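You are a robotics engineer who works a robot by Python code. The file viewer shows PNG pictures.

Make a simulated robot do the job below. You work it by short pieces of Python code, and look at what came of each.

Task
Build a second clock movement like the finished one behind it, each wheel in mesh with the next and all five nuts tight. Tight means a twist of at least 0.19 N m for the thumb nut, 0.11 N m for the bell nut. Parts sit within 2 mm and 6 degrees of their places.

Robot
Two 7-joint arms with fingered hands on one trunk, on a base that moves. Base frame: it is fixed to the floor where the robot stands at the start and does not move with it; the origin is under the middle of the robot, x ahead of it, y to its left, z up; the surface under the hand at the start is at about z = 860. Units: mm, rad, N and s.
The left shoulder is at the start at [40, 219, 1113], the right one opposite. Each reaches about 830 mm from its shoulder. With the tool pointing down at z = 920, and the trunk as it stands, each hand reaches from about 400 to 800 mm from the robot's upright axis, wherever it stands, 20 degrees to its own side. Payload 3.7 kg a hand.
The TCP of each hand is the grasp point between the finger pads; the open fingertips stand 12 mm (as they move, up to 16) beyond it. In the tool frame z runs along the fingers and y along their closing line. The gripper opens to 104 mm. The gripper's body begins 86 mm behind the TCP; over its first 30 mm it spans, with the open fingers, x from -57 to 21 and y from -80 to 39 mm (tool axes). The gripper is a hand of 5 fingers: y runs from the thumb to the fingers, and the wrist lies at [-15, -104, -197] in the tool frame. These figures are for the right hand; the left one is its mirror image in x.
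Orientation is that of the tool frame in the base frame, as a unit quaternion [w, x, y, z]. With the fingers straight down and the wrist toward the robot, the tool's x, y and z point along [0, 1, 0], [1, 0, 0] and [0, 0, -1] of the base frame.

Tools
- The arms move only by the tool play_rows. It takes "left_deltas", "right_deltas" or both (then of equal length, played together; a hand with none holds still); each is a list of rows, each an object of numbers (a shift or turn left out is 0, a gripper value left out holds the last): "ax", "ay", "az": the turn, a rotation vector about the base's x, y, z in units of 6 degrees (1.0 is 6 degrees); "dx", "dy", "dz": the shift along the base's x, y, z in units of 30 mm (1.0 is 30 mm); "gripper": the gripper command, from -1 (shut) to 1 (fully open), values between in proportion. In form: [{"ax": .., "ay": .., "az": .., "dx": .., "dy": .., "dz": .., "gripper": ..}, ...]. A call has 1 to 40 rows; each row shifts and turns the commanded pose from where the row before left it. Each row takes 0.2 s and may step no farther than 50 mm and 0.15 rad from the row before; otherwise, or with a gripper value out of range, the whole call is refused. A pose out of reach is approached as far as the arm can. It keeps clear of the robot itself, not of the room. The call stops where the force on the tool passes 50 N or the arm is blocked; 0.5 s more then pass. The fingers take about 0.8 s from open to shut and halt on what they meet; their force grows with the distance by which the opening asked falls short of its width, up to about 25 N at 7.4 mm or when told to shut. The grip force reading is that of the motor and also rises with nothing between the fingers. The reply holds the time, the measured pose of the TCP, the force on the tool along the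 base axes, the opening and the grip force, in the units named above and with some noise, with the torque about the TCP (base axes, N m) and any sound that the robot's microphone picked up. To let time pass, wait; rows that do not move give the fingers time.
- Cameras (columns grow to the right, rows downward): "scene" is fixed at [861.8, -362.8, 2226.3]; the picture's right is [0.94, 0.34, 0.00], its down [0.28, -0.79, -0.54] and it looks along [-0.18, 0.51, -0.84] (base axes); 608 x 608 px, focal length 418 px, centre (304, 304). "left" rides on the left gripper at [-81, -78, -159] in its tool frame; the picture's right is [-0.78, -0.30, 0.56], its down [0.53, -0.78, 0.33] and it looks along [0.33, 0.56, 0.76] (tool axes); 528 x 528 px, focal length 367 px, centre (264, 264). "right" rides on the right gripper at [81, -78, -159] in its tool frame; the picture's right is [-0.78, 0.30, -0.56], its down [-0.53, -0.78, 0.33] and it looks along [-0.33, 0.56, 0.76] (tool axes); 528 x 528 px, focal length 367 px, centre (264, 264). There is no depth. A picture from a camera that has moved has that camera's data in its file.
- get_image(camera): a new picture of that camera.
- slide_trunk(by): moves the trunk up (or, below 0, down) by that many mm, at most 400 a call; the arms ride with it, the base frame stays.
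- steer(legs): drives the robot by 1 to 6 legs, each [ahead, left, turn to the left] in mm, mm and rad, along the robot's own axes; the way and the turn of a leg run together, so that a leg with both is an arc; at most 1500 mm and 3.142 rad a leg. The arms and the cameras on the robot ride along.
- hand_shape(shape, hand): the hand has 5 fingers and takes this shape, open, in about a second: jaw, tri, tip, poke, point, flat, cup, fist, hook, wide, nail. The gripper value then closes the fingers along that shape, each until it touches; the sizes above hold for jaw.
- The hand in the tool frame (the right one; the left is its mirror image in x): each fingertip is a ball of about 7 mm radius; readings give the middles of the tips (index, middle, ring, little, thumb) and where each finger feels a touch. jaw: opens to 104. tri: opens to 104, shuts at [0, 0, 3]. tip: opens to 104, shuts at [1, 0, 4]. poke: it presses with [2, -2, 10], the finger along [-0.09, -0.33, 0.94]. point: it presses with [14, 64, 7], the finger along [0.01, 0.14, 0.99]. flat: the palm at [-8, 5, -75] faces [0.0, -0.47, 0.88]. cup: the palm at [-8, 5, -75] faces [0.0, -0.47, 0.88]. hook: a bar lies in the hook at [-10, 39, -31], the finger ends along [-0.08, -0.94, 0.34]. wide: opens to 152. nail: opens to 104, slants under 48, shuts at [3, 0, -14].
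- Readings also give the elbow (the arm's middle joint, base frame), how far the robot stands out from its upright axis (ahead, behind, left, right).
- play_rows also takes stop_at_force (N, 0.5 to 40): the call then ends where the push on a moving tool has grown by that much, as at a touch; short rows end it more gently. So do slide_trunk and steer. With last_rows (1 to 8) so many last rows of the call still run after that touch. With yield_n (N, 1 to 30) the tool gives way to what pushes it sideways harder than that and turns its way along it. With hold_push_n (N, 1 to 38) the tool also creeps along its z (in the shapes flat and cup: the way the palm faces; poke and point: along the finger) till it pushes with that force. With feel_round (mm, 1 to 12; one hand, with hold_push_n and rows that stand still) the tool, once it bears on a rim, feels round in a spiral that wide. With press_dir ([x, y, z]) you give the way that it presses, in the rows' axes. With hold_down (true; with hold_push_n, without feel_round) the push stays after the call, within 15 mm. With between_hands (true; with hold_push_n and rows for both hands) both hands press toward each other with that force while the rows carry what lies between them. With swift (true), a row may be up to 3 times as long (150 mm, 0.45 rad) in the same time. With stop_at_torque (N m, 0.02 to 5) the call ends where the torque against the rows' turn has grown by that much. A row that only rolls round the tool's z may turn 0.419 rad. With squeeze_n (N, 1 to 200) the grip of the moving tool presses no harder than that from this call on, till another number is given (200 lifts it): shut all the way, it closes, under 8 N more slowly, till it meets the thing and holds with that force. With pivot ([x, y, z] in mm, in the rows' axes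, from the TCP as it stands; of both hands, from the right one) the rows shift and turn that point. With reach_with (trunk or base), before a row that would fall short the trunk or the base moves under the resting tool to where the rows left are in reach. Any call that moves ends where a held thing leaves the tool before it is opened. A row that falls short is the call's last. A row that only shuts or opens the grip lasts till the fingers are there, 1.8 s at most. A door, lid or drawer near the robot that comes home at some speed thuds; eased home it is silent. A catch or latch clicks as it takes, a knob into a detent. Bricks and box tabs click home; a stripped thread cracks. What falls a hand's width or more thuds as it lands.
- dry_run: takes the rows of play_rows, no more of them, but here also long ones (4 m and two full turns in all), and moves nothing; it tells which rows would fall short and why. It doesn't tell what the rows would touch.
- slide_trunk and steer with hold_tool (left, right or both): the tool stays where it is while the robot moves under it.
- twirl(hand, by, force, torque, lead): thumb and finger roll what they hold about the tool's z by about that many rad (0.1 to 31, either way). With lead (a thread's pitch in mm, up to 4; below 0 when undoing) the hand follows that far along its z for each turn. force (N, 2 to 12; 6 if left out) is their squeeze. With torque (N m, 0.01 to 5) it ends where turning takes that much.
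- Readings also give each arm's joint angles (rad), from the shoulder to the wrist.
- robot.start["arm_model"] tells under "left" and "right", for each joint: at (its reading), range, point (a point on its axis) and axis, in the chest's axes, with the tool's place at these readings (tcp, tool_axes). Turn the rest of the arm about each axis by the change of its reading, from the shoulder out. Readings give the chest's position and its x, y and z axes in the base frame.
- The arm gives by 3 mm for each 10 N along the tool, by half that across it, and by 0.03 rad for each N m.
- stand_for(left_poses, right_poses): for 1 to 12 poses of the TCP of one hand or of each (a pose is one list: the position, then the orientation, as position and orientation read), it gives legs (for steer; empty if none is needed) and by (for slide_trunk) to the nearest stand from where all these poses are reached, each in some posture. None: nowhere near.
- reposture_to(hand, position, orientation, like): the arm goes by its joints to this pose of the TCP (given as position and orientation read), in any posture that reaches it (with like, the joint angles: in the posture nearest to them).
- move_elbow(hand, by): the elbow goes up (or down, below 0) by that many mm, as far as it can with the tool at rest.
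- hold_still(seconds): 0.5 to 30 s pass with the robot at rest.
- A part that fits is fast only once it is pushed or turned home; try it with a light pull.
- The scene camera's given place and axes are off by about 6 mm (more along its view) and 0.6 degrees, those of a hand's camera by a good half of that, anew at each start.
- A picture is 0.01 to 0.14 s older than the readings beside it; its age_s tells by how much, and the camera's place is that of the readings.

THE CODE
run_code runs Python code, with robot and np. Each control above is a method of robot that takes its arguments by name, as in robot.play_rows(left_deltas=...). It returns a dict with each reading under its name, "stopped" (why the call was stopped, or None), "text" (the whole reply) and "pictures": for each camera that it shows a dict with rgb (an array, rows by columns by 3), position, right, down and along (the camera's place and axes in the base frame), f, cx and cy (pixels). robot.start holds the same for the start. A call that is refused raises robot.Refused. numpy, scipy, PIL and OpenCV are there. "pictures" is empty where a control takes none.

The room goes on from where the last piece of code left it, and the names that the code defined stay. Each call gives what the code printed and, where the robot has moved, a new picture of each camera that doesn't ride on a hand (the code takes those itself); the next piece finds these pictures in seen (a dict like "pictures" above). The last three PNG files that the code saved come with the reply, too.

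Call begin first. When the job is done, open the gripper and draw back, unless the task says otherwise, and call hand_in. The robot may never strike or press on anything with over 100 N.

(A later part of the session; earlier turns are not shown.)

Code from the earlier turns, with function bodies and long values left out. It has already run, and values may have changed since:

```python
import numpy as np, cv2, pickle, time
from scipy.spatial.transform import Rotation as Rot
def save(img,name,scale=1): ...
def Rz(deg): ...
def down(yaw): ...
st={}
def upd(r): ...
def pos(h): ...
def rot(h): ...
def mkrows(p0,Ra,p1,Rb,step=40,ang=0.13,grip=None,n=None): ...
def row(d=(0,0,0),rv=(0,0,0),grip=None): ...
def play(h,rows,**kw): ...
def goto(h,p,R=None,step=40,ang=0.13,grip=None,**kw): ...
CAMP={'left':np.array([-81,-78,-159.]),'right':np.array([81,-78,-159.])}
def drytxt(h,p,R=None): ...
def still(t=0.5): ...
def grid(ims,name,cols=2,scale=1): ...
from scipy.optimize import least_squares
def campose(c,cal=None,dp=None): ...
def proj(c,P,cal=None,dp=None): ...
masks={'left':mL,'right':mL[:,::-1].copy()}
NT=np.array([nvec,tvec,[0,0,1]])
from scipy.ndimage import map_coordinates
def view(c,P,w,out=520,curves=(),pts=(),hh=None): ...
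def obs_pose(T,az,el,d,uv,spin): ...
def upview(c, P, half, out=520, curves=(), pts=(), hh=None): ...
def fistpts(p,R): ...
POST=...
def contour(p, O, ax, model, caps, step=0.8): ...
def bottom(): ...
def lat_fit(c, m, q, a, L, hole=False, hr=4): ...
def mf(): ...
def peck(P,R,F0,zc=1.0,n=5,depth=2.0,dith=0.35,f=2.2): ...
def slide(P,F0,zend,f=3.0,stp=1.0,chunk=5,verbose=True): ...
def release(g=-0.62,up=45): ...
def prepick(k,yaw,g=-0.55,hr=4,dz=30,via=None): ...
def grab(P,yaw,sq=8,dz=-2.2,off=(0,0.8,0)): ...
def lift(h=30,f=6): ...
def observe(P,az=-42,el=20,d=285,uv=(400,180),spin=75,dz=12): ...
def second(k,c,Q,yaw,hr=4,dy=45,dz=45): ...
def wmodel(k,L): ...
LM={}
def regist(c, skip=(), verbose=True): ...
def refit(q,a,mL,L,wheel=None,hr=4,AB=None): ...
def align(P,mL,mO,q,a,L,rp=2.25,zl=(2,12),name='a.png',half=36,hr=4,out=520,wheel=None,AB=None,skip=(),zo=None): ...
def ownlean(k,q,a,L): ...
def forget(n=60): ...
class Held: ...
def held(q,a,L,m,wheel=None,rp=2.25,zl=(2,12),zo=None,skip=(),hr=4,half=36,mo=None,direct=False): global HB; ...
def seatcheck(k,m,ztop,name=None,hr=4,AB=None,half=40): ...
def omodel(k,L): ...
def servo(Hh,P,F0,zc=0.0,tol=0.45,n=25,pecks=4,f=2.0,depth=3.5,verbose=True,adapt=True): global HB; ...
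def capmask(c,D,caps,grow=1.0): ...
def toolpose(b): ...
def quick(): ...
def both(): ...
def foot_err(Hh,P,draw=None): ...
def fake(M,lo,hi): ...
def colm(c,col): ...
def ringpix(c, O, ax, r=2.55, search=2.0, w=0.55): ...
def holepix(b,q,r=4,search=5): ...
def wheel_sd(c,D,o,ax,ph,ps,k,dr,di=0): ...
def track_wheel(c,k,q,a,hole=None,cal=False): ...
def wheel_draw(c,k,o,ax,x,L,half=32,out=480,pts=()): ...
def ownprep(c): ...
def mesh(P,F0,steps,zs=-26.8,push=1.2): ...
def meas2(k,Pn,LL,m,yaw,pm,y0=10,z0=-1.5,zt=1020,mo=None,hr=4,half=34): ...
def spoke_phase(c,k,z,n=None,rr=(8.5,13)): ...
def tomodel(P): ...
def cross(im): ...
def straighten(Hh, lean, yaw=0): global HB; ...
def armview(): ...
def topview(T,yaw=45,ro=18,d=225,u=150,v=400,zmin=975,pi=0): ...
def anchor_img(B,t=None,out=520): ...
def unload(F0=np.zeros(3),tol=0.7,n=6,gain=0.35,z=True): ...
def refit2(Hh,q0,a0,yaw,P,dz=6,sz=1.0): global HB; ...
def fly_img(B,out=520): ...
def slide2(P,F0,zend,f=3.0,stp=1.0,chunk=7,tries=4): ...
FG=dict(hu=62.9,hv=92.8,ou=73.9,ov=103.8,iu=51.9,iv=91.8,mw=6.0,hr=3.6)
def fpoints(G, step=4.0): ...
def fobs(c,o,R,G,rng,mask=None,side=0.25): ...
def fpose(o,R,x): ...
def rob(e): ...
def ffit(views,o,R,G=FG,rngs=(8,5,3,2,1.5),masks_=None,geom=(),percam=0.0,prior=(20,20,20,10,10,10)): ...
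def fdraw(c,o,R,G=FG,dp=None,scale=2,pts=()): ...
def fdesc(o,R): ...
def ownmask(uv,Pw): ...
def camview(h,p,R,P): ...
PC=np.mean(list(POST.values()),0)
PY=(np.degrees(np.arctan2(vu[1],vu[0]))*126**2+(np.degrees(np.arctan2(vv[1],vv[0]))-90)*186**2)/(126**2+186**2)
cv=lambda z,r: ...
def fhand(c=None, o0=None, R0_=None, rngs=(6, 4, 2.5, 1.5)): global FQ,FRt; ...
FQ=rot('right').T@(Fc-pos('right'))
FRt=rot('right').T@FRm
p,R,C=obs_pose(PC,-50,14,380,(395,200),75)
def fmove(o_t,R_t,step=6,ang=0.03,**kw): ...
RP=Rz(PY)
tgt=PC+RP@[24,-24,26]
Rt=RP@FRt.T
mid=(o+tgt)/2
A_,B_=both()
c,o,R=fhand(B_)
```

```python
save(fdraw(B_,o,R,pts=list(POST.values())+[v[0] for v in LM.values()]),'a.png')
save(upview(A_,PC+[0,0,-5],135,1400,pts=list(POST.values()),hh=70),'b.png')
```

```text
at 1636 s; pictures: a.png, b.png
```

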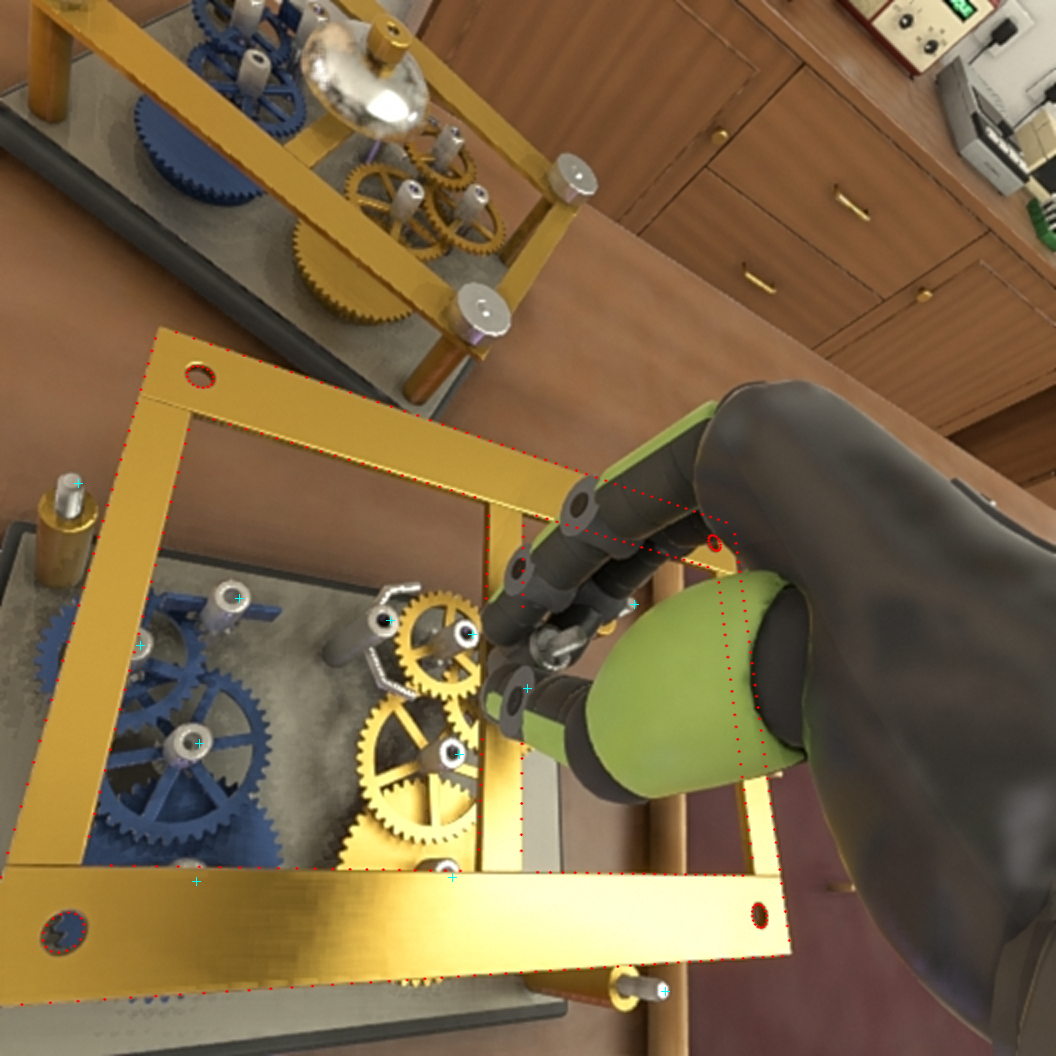

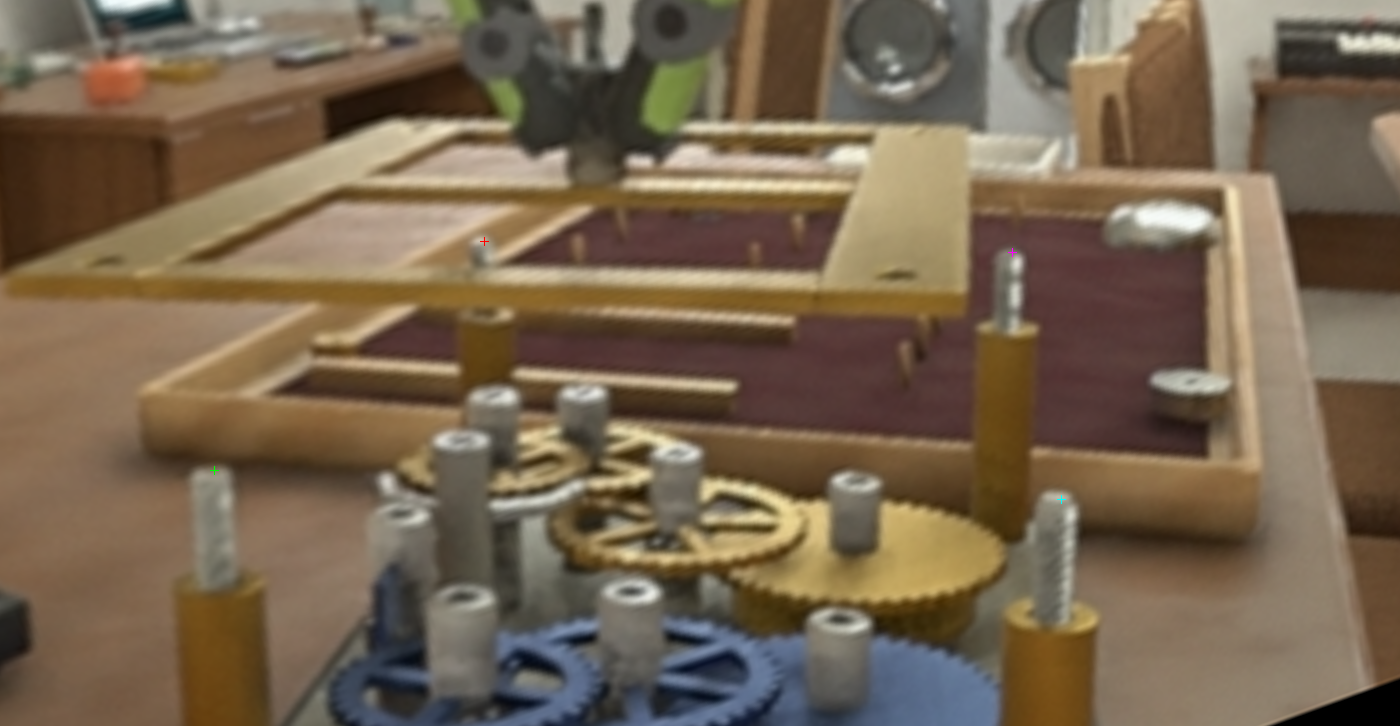

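```python
code=r'''
UP=np.array([0,0,1.])
STAT={**{k:(v[0],[(5.5,0,7,'lt'),(2.5,0,1,'th')]) for k,v in LM.items()},
      **{k:(P,[(2.95,0.8,17.5,'lw'),(6.85,18.2,69,'lt')]) for k,P in POST.items()}}
def in_frame(uvw,m=1.5):
    u,v=np.abs(uvw[:,0]),np.abs(uvw[:,1]); G=FG
    return (u<G['ou']+m)&(v<G['ov']+m)&((u>G['iu']-m)|(v>G['iv']-m)|(v<G['mw']+m))
def hidden_by_frame(cp,Pw,fr):
    if fr is None: return np.zeros(len(Pw),bool)
    o,R=fr; a=(Pw-o)@R; b=(cp-o)@R; h=np.zeros(len(Pw),bool)
    for z in (0,-2,-4):
        t=(z-a[:,2])/(b[2]-a[:,2]); h|=(t>0)&in_frame(a+t[:,None]*(b-a))
    return h
def statpts(c,keys=None):
    cp,cR=campose(c); P=[];T=[];W=[];K=[]
    for k,(O,m) in STAT.items():
        if keys and k not in keys: continue
        L,t,w=contour(cp,O,UP,m,[],step=1.2)
        if len(m)>1 and m[1][3]=='th' and (cp-O)[2]/np.linalg.norm(cp-O)<0.45:
            kk=np.linalg.norm(L[:,:2],axis=1)>3; L,t,w=L[kk],t[kk],w[kk]
        if k in POST: w=np.where(L[:,2]<-19,w*0.3,w)
        P.append(O+L);T.append(t);W.append(w);K+=[k]*len(L)
    return np.vstack(P),np.vstack(T),np.concatenate(W),np.array(K)
def edgeobs(c,Pw,T,rng,dp):
    if '_im' not in c: c['_im']=cv2.GaussianBlur(np.sqrt(np.asarray(c['rgb'],np.float32)+10),(0,0),0.6)
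    im=c['_im']; uv=proj(c,Pw,dp=dp); t=proj(c,Pw+0.05*T,dp=dp)-uv; t/=np.linalg.norm(t,axis=1)[:,None]+1e-9; n=np.stack([-t[:,1],t[:,0]],1)
    s=np.arange(-rng-.5,rng+.51,0.25); prof=0
    for k_ in(-1,0,1):
        S=uv[:,None]+n[:,None]*s[None,:,None]+t[:,None]*k_*0.7-.5
        prof=prof+np.stack([map_coordinates(im[...,k],[S[...,1],S[...,0]],order=1,mode='nearest') for k in range(3)],-1)/3
    g=prof[:,4:]-prof[:,:-4]; gm=g.mean(-1,keepdims=True); g=np.sqrt(gm[...,0]**2+4*((g-gm)**2).sum(-1)); s=s[2:-2]
    j=np.argmax(g*np.exp(-0.5*(s/(rng*0.9))**2),1); ar=np.arange(len(j))
    for _ in range(3):
        jj=np.clip(j,1,len(s)-2); j=jj+np.argmax(np.stack([g[ar,jj-1],g[ar,jj],g[ar,jj+1]],1),1)-1
    return uv+n*s[j][:,None],n,(j>0)*(j<len(s)-1)*np.clip(g[ar,j]/0.8,0,1)
def coarse(c,Pw,T,W,dp,span=7):
    # image shift with the best edge response
    if '_im' not in c: c['_im']=cv2.GaussianBlur(np.sqrt(np.asarray(c['rgb'],np.float32)+10),(0,0),0.6)
    im=c['_im']; gx=cv2.Sobel(im,cv2.CV_32F,1,0)/8; gy=cv2.Sobel(im,cv2.CV_32F,0,1)/8
    uv=proj(c,Pw,dp=dp); t=proj(c,Pw+0.05*T,dp=dp)-uv; t/=np.linalg.norm(t,axis=1)[:,None]+1e-9; n=np.stack([-t[:,1],t[:,0]],1)
    cp,cR=campose(c,dp=dp); los=Pw.mean(0)-cp; los/=np.linalg.norm(los); e1=np.cross(los,cR[:,1]);e1/=np.linalg.norm(e1);e2=np.cross(los,e1)
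    J1=proj(c,Pw+e1,dp=dp)-uv;J2=proj(c,Pw+e2,dp=dp)-uv; g=np.arange(-span/2,span/2+.01,0.4); best=(-1,0,0)
    for a in g:
        S=np.clip((uv[None]+a*J1[None]+g[:,None,None]*J2[None]).astype(int),0,527)
        d=gx[S[...,1],S[...,0]]*n[None,:,:1]+gy[S[...,1],S[...,0]]*n[None,:,1:]; sc=(np.tanh(np.linalg.norm(d,axis=-1)/1.5)*W).sum(1); j=sc.argmax()
        if sc[j]>best[0]: best=(sc[j],a,g[j])
    return dp-np.r_[best[1]*e1+best[2]*e2,0,0,0]
def register(c,fr=None,dp0=None,span=8,rngs=(2.5,1.8,1.5),sig=(1.5,0.25),keys=None):
    c.pop('dp',None); cp,cR=campose(c); Pw,T,W,K=statpts(c,keys); dp=np.zeros(6) if dp0 is None else np.array(dp0,float)
    def vis(dp,m=0):
        uv=proj(c,Pw,dp=dp); k=(uv>5).all(1)&(uv<523).all(1)&((Pw-cp)@cR[:,2]>30); u=np.clip(uv.astype(int),0,527)
        k&=masks[c['hand']][u[:,1],u[:,0]]>0
        if fr is not None: k&=~hidden_by_frame(cp+dp[:3],Pw,(fr[0]+(dp[:3] if c['hand']=='right' else 0),fr[1]))
        return k
    if span: k=vis(dp); dp=coarse(c,Pw[k],T[k],W[k],dp,span)
    for rg in rngs:
        k=vis(dp); uv,n,w=edgeobs(c,Pw[k],T[k],rg,dp); w=np.sqrt(w*W[k]); Pk=Pw[k]
        dp=least_squares(lambda x:np.concatenate([0.5*w*rob(((proj(c,Pk,dp=x)-uv)*n).sum(1)/0.6),x[:3]/sig[0],x[3:]/sig[1]]),dp).x
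    c['dp']=dp; c['_reg']=(Pk,K[k],uv,n,w); return dp
def regdraw(c,im,scale=2):
    for uv in proj(c,c['_reg'][0]): cv2.circle(im,tuple(np.round((uv*scale-.5)*16).astype(int).tolist()),9,(0,255,0),-1,cv2.LINE_AA,4)
    return im
def regres(c):
    Pk,K,uv,n,w=c['_reg']; out={}
    for k in dict.fromkeys(K):
        m=K==k
        if w[m].sum()<8: continue
        f=lambda t:np.r_[w[m]*rob(((proj(c,Pk[m]+[*t,0])-uv[m])*n[m]).sum(1)/0.6),t/1.0]
        out[str(k)]=np.round(least_squares(f,np.zeros(2)).x,2).tolist()
    return out
'''
open('/workdir/lib37.py','w').write(code); exec(code)
import time; t0=time.time()
print(register(B_,(o,R)),regres(B_),time.time()-t0)
o2,R2,_,_,qq=ffit([B_],o+B_['dp'][:3],R,masks_=[ownmask],rngs=(4,2.5,1.5)); print(fdesc(o2,R2),qq)
print(register(A_,(o2,R2),span=5),regres(A_))
save(regdraw(B_,fdraw(B_,o2,R2)),'a.png')
save(regdraw(A_,fdraw(A_,o2,R2,scale=4),4)[300:1500,1000:2100],'b.png')
```

```text
[-0.3  -1.76  1.58 -0.06 -0.15  0.15] {'Y1': [-0.34, 0.47], 'Y2': [0.31, 0.09], 'Y4': [0.6, -0.82], 'A': [-0.26, -0.12], 'F': [0.16, 0.46], 'B2': [0.06, 0.17], 'B1': [-0.62, 0.59], 'FL': [-0.06, -0.07], 'NR': [0.24, -0.53]} 0.10251832008361816
o [549.48 276.84 980.01] yaw 31.38 lean(x,y) [ 0.12 -0.4 ] [(255, 0.27)]
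[-0.88 -0.03  0.14 -0.05 -0.15 -0.02] {'Y1': [0.61, -0.29], 'Y2': [-0.68, 1.13], 'Y3': [-0.74, 1.33], 'Y4': [-0.14, 0.11], 'A': [-1.13, 0.83], 'F': [-0.02, 0.51], 'B3': [0.16, 0.58], 'B2': [0.16, 0.33], 'B1': [0.5, -0.47], 'FR': [0.26, -0.64], 'FL': [0.74, -0.62], 'NL': [0.73, -1.47], 'NR': [0.59, -1.26]}
at 1636 s; pictures: a.png, b.png
```

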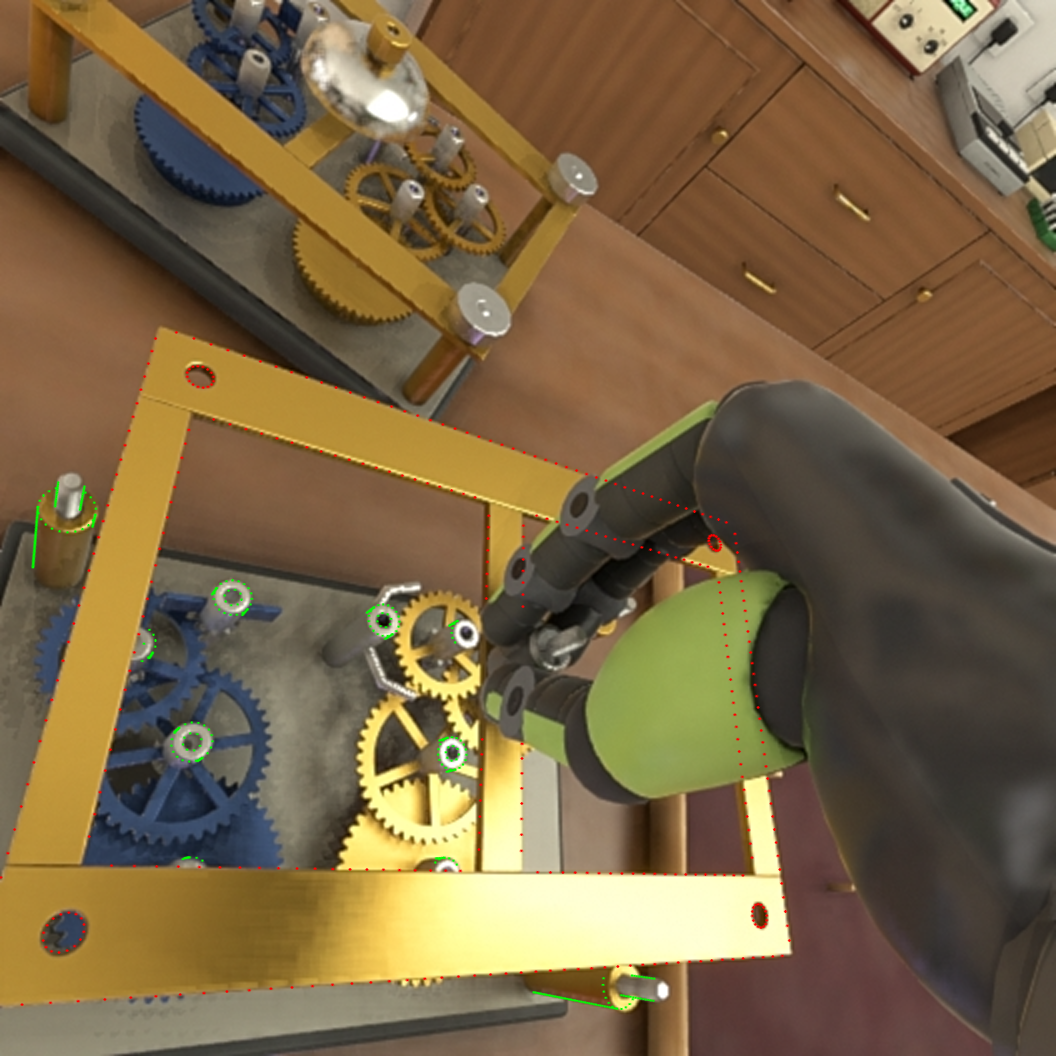

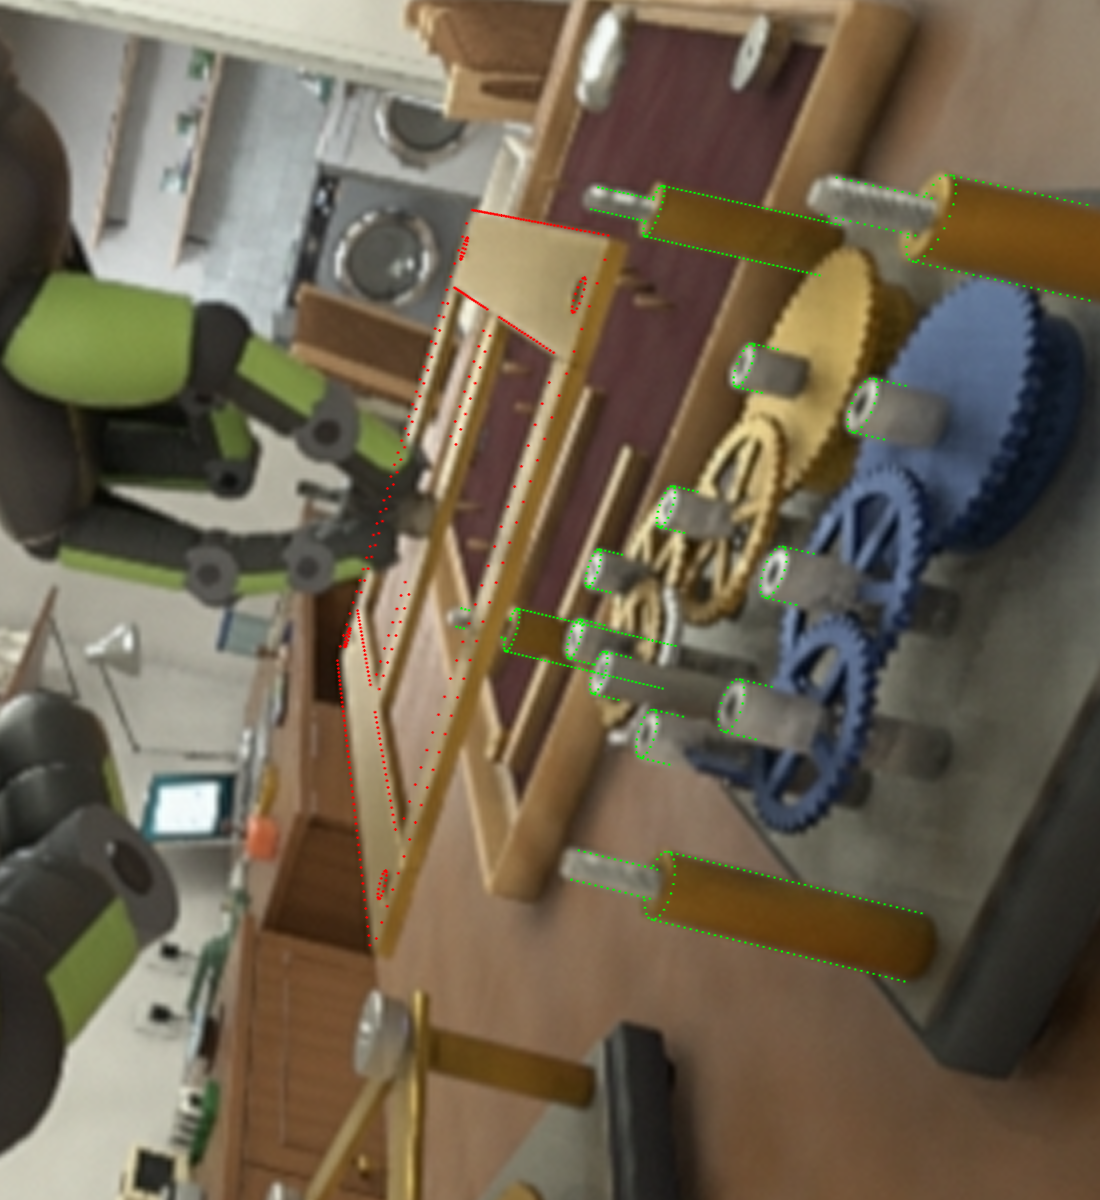

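```python
code=r'''
HOLE={'FR':(1,-1),'FL':(1,1),'NL':(-1,1),'NR':(-1,-1)}
def holes(o,R): return {k:o+R@[s[0]*FG['hu'],s[1]*FG['hv'],-4]-POST[k] for k,s in HOLE.items()}
def fmeas(draw=False,verbose=True,settle=False):
    global FQ,FRt,FO,FRw,FA,FB,DPA
    if settle: still()
    A,B=quick(); p,R=B['rp'],B['rR']
    o,Rf,_,_,qq=ffit([B],p+R@FQ,R@FRt,masks_=[ownmask],rngs=(8,5,2.5,1.5),prior=(5,5,5,10,10,10))
    if qq[0][0]<235: o,Rf,_,_,qq=ffit([B],o,Rf,masks_=[ownmask],rngs=(14,8,5,2.5,1.5),prior=(3,3,3,10,10,10))
    FQ=R.T@(o-p); FRt=R.T@Rf
    dp=register(B,(o,Rf)); cp=campose(B,dp=np.zeros(6))[0]; dR=Rot.from_rotvec(np.radians(dp[3:])).as_matrix()
    o=cp+dp[:3]+dR@(o-cp); Rf=dR@Rf; o1,R1=o,Rf
    register(A,(o,Rf),span=6)
    o,Rf,_,_,q2=ffit([B,A],o,Rf,masks_=[ownmask,None],rngs=(2,1.5),prior=(1,1,1,.5,.5,.5))
    FO,FRw,FA,FB=o,Rf,A,B; H=holes(o,Rf)
    if verbose: print('d',o-PC-[0,0,4],'yaw %.2f'%(np.degrees(np.arctan2(Rf[1,0]-Rf[0,1],Rf[0,0]+Rf[1,1]))-PY),'lean',np.degrees(Rf[:2,2]),' '.join('%s(%.1f %.1f %.1f)'%(k,*v) for k,v in H.items()),'F',mf(),qq[0][0],'dp',dp[:3].round(1))
    if draw:
        save(regdraw(B,fdraw(B,o,Rf)),'a.png'); save(upview(A,PC+[0,0,-10],125,1400,hh=55,curves=[o+np.array([[1,1,0],[1,-1,0],[-1,-1,0],[-1,1,0],[1,1,0]])*[FG['ou'],FG['ov'],0]@Rf.T]),'b.png')
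        grid([view(B,POST[k],16,400,pts=[POST[k]]) for k in ('NL','FL','NR')],'c.png',3)
    return o,Rf,H
def fstep(o_t,R_t,gain=1.0,gaint=1.0,n=1,wait=3,**kw):
    # relative move that takes the measured frame pose to the wanted one
    w=Rot.from_matrix(R_t@FRw.T).as_rotvec()*np.array([gaint,gaint,gain]); d=(np.asarray(o_t)-FO)*gain-np.cross(w,rot('right')@FQ)
    return play('right',[row(d/n,w/n)]*n+[row()]*wait,**kw)
'''
open('/workdir/lib38.py','w').write(code); exec(code)
fmeas(); fstep(PC+[0,0,4+14],RP,n=8,stop_at_force=5); fmeas(); fstep(PC+[0,0,4+12],RP,n=2,stop_at_force=5); fmeas()
p0=pos('right'); r=upd(robot.slide_trunk(by=-3)); print(r['stopped'],pos('right')-p0); fmeas()
p0=pos('right'); r=upd(robot.slide_trunk(by=3)); print(r['stopped'],pos('right')-p0); _=fmeas(True)
```

```text
d [29.85 -5.72 23.74] yaw -1.02 lean [ 0.55 -0.26] FR(29.0 -7.5 22.6) FL(31.8 -5.8 24.2) NL(30.6 -3.9 24.9) NR(27.9 -5.7 23.3) F [-0.59  0.17 -4.88] 255 dp [-0.3 -1.8  1.6]
d [ 1.25  0.98 12.63] yaw -2.83 lean [0.5  0.32] FR(-1.2 -4.0 12.0) FL(6.8 0.6 11.9) NL(3.5 6.0 13.2) NR(-4.3 1.2 13.3) F [-0.2  -0.15 -4.58] 251 dp [-0.6 -0.3  0.4]
d [ 0.65 -0.24 11.48] yaw 0.04 lean [-0.01  0.11] FR(0.6 -0.2 11.6) FL(0.6 -0.3 11.3) NL(0.6 -0.3 11.4) NR(0.8 -0.3 11.7) F [ 0.1  -0.02 -4.59] 252 dp [ 0.6 -0.8  0.5]
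None [ 0.3  0.7 -1.6]
d [-0.77 -0.08  9.13] yaw 1.34 lean [1.15 0.29] FR(0.1 2.3 7.3) FL(-3.4 -0.1 8.5) NL(-1.9 -2.5 11.0) NR(1.8 -0.2 9.7) F [ 0.1  -0.02 -4.59] 251 dp [-0.2 -0.1  2. ]
None [-0.6 -0.8  3.7]
d [ 0.05 -0.01 12.1 ] yaw 1.82 lean [1.23 0.61] FR(1.3 3.2 10.3) FL(-3.6 -0.0 10.9) NL(-1.4 -3.3 13.9) NR(3.6 -0.1 13.3) F [ 0.1  -0.02 -4.59] 252 dp [-0.5 -0.   0.8]
at 1642 s; pictures: scene, a.png, b.png, c.png
```

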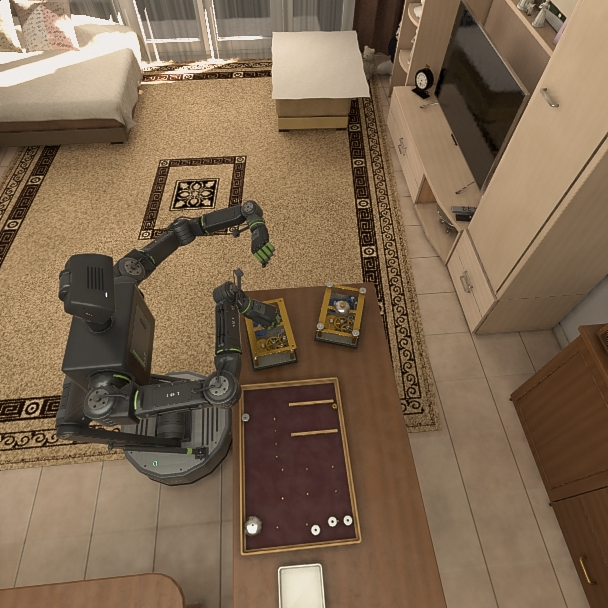

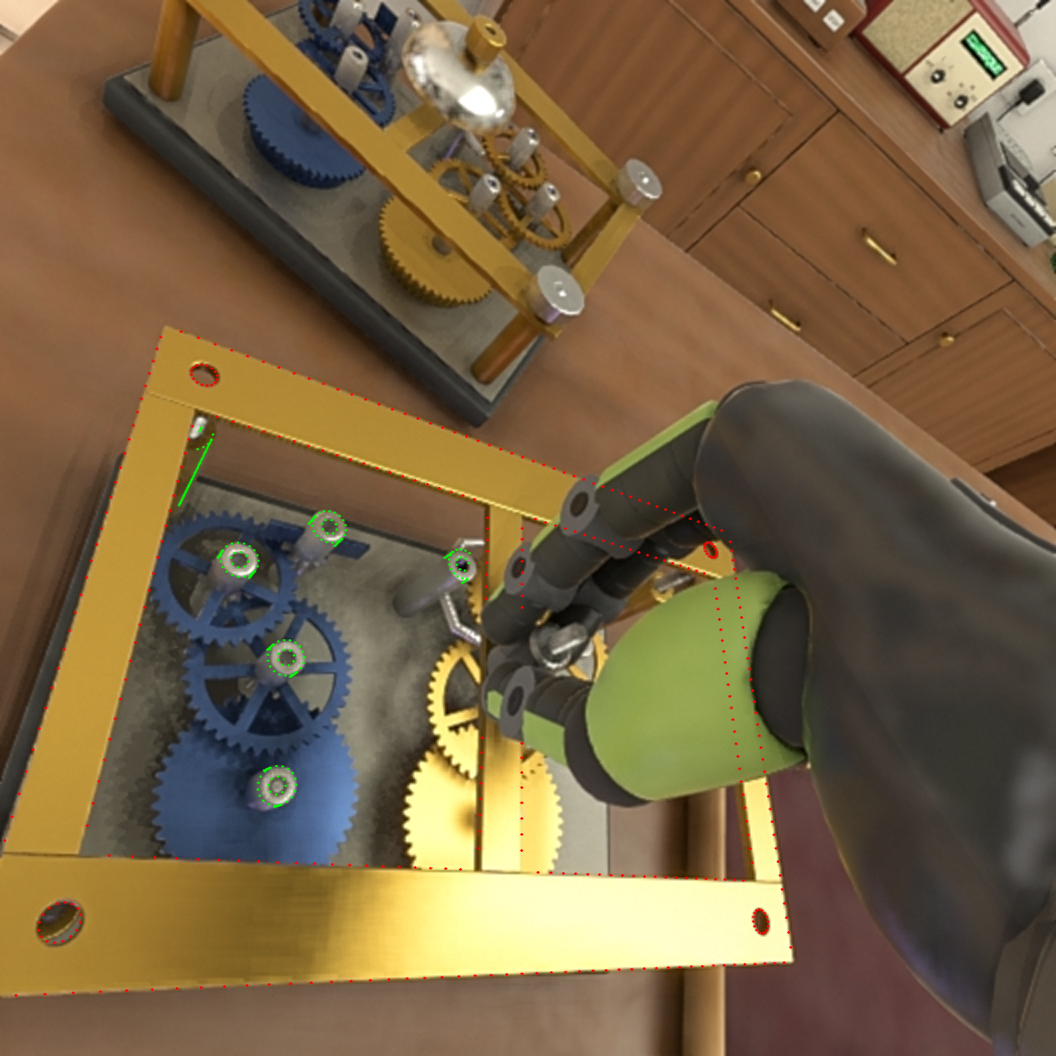

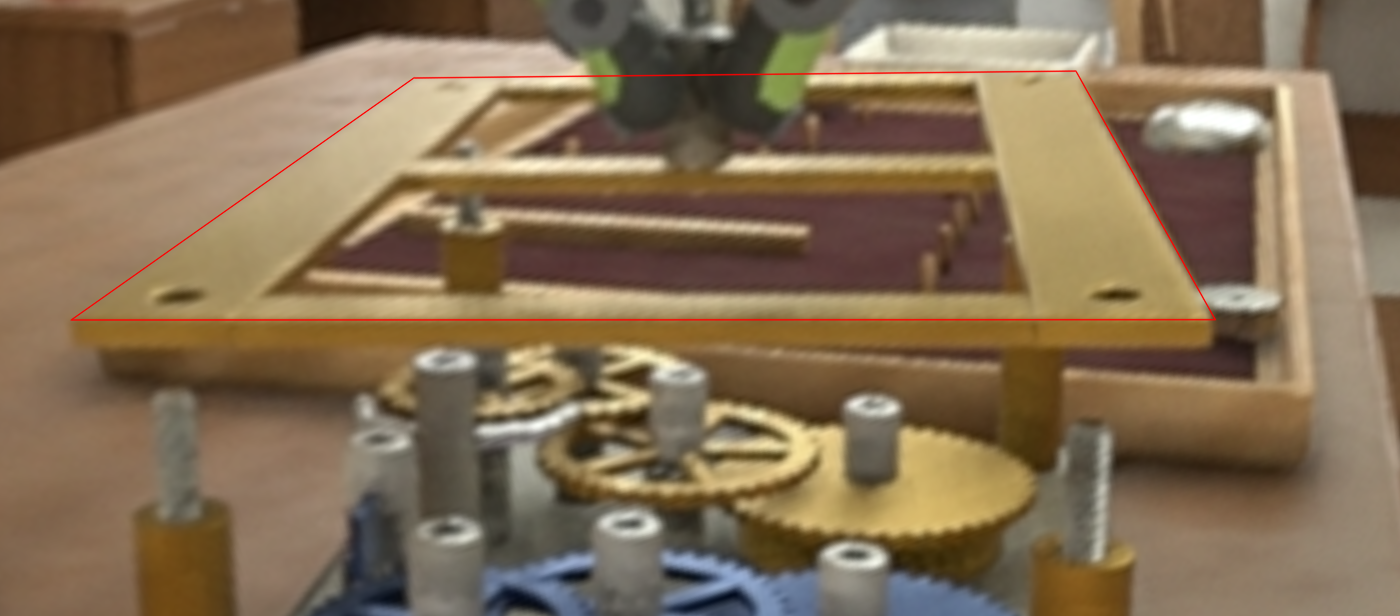

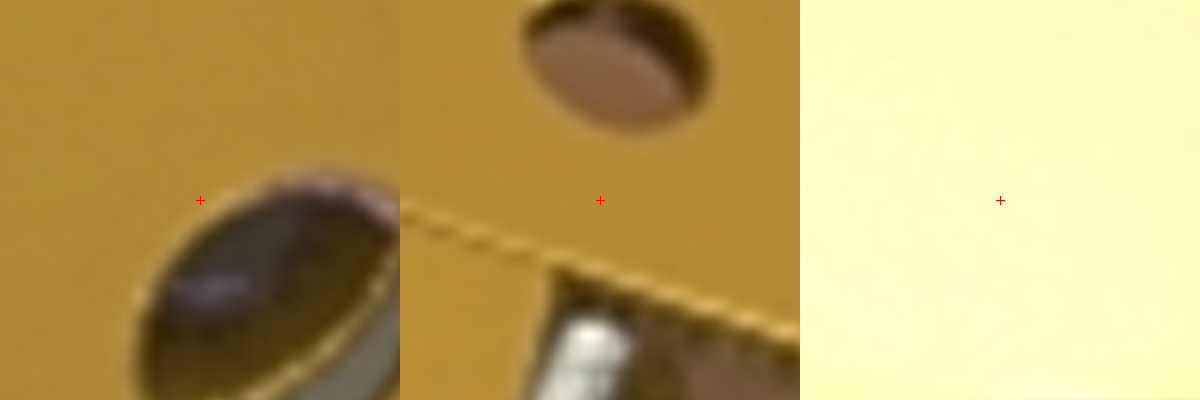

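```python
F0=np.array([0,0,-4.6])
def fservo(n=14,tol=0.75,gap=1.3):
    for i in range(n):
        o,R,H=fmeas(); E=np.array(list(H.values())); err=np.linalg.norm(E[:,:2],axis=1).max(); zmin=E[:,2].min(); zmax=E[:,2].max()
        if err>12: print('lost'); return 'lost'
        if err<tol and zmin<gap+1.6:
            d=-E.mean(0); nrow=int(np.ceil((zmax+2.5)/1.2))
            r=upd(robot.play_rows(right_deltas=[row([0.4*d[0],0.4*d[1],-1.2])]+[row([0,0,-1.2])]*(nrow-1)+[row()]*2,stop_at_force=3.0))
            print('peck',r['stopped']); fmeas(settle=True); return 'pecked'
        lean=np.degrees(np.linalg.norm(R[:2,2]))
        zt=gap+0.5*(E[:,2].mean()-zmin)
        fstep(PC+[0,0,4+zt],RP,gain=0.9 if err>2 else 0.7,gaint=0.6 if lean>0.35 else 0,n=1 if zmin<6 else 3,stop_at_force=4)
    return 'no'
fmeas(); fstep(PC+[0,0,4+5],RP,gaint=0.7,n=4,stop_at_force=4)
print(fservo()); _=fmeas(True)
```

```text
d [ 0.03  0.   12.08] yaw 1.83 lean [1.21 0.59] FR(1.3 3.3 10.3) FL(-3.6 -0.0 10.9) NL(-1.4 -3.3 13.8) NR(3.6 -0.1 13.2) F [ 0.1  -0.02 -4.59] 253 dp [-0.5 -0.1  0.8]
d [0.02 0.4  4.8 ] yaw -0.13 lean [0.52 0.04] FR(-0.2 0.2 3.9) FL(0.3 0.4 4.7) NL(0.1 0.7 5.7) NR(-0.2 0.4 4.9) F [-0.04  0.09 -4.69] 253 dp [ 0.3 -0.8  0.3]
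d [-0.74  0.22  2.53] yaw -0.02 lean [0.07 0.19] FR(-0.8 0.2 2.6) FL(-0.7 0.2 2.2) NL(-0.8 0.3 2.5) NR(-0.7 0.2 2.9) F [-0.11 -0.12 -4.81] 254 dp [0.1 0.  0.6]
d [ 0.06 -0.1   1.55] yaw -0.13 lean [ 0.17 -0.03] FR(-0.1 -0.3 1.2) FL(0.3 -0.1 1.6) NL(0.1 0.2 1.9) NR(-0.2 -0.1 1.5) F [ 0.02  0.01 -4.49] 252 dp [ 0.1  0.  -0.1]
peck None
d [ 0.51 -1.19 -2.43] yaw -0.08 lean [ 0.2  -0.08] FR(0.4 -1.3 -2.9) FL(0.7 -1.2 -2.3) NL(0.5 -1.0 -2.0) NR(0.4 -1.2 -2.6) F [-0.82  1.04 -4.43] 251 dp [ 0.5 -0.1 -0.1]
pecked
d [ 0.5  -1.18 -2.44] yaw -0.08 lean [ 0.22 -0.08] FR(0.4 -1.3 -2.9) FL(0.7 -1.2 -2.3) NL(0.5 -1.0 -2.0) NR(0.4 -1.2 -2.6) F [-0.82  1.04 -4.43] 251 dp [ 0.5 -0.1 -0.1]
at 1648 s; pictures: scene, a.png, b.png, c.png
```

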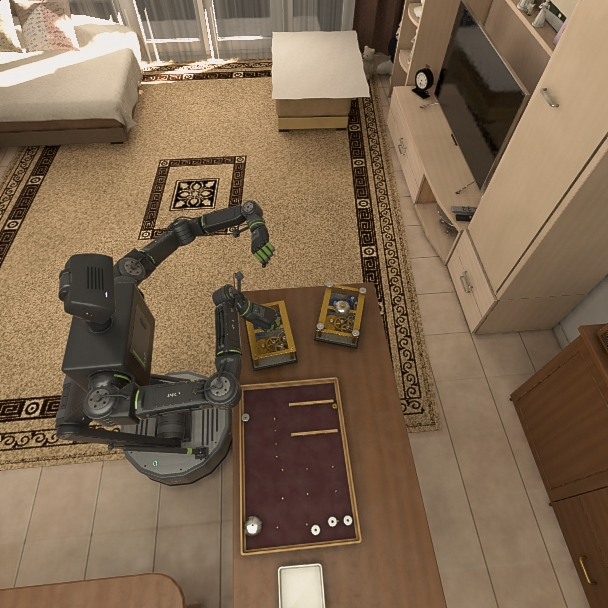

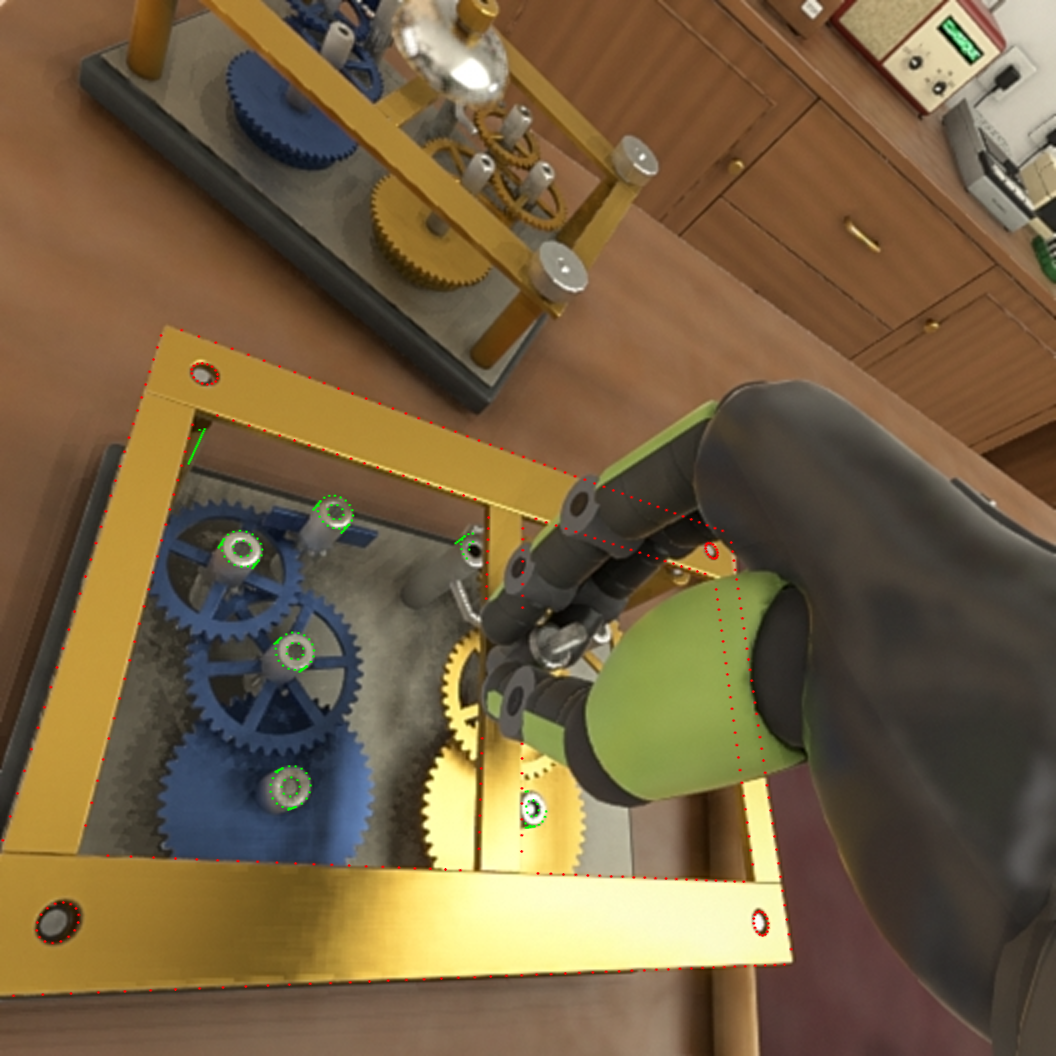

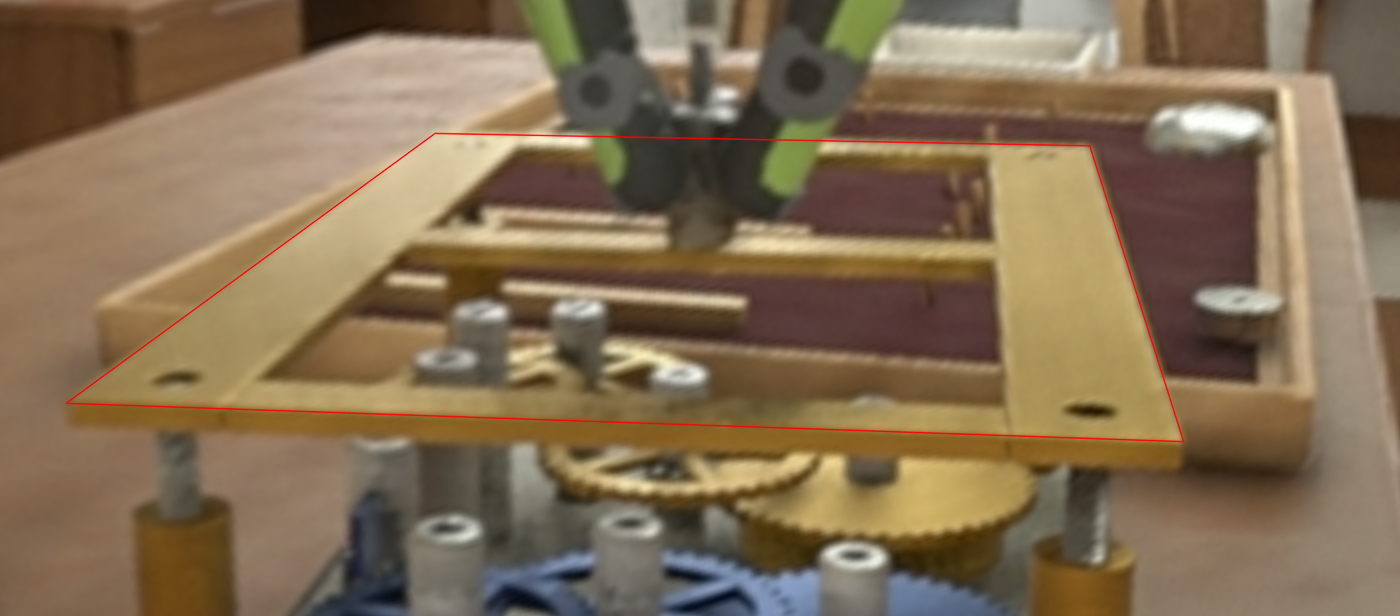

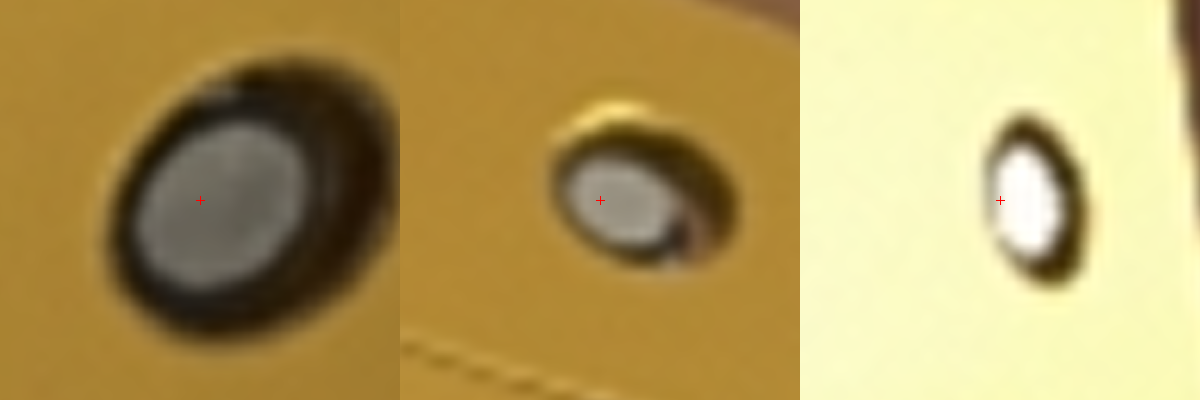

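```python
for i in range(9):
    F=mf()-F0; cor=np.clip(F[:2]*0.4,-0.8,0.8)
    r=upd(robot.play_rows(right_deltas=[row([*cor,-1])]+[row([0,0,-1])]*2+[row()]*3,stop_at_force=3.5))
    o,R,H=fmeas(settle=bool(r['stopped']))
    if (mf()-F0)[2]>3.0: break
_=fmeas(True)
```

```text
d [ 0.28 -1.36 -5.4 ] yaw -0.02 lean [0.36 0.07] FR(0.2 -1.4 -6.0) FL(0.3 -1.4 -5.6) NL(0.2 -1.3 -4.8) NR(0.3 -1.4 -5.2) F [-0.22  0.21 -4.77] 244 dp [ 0.6 -1.  -0. ]
d [-0.88 -0.12 -8.65] yaw -0.05 lean [0.25 0.49] FR(-1.0 -0.2 -8.7) FL(-0.8 -0.2 -9.6) NL(-0.9 -0.0 -8.6) NR(-1.0 -0.2 -7.7) F [ 0.27 -0.67 -4.28] 251 dp [0.7 0.4 1. ]
d [ -0.48  -0.21 -11.02] yaw -0.14 lean [0.31 0.3 ] FR(-0.6 -0.5 -11.3) FL(-0.2 -0.3 -11.6) NL(-0.4 0.1 -10.7) NR(-0.7 -0.2 -10.4) F [ 0.02 -0.15 -4.39] 251 dp [0.1 0.3 0.5]
d [  0.16   0.27 -14.19] yaw -0.00 lean [0.38 0.47] FR(0.1 0.3 -14.5) FL(0.2 0.2 -15.1) NL(0.1 0.3 -13.9) NR(0.2 0.2 -13.2) F [ 0.34  0.05 -4.77] 249 dp [ 0.6 -0.1 -0.2]
d [  0.7   -0.12 -18.98] yaw 0.05 lean [-0.67  0.39] FR(0.7 -0.0 -17.5) FL(0.7 -0.2 -19.7) NL(0.7 -0.2 -20.5) NR(0.9 -0.2 -18.3) F [ 0.23 -0.19 -2.92] 247 dp [ 0.  0. -0.]
d [  0.43  -0.39 -18.44] yaw -0.02 lean [-0.78  0.33] FR(0.4 -0.4 -16.8) FL(0.6 -0.4 -19.0) NL(0.5 -0.3 -20.1) NR(0.5 -0.4 -17.8) F [ 0.21  0.22 -3.28] 250 dp [ 0.  0. -0.]
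d [ -0.03  -1.11 -17.09] yaw 0.09 lean [0.03 0.3 ] FR(0.0 -0.9 -16.9) FL(-0.2 -1.2 -17.7) NL(-0.1 -1.3 -17.3) NR(0.2 -1.2 -16.5) F [ 0.09  0.36 -3.24] 245 dp [0.1 1.1 0.1]
d [ -0.17  -1.15 -16.99] yaw 0.07 lean [-0.   0.3] FR(-0.2 -1.0 -16.8) FL(-0.3 -1.2 -17.6) NL(-0.3 -1.3 -17.2) NR(0.0 -1.2 -16.4) F [ 0.14  1.23 -3.39] 243 dp [-0.1  1.   0.1]
d [ -0.24  -0.71 -17.1 ] yaw 0.05 lean [0.08 0.2 ] FR(-0.2 -0.6 -17.1) FL(-0.3 -0.8 -17.5) NL(-0.3 -0.8 -17.1) NR(-0.1 -0.8 -16.7) F [ 0.26  0.28 -4.49] 247 dp [-0.   0.9  0.2]
d [ -0.24  -0.72 -17.11] yaw 0.05 lean [0.09 0.22] FR(-0.2 -0.6 -17.1) FL(-0.3 -0.8 -17.5) NL(-0.3 -0.8 -17.1) NR(-0.1 -0.8 -16.7) F [ 0.26  0.28 -4.49] 248 dp [-0.   0.9  0.2]
at 1662 s; pictures: scene, a.png, b.png, c.png
```

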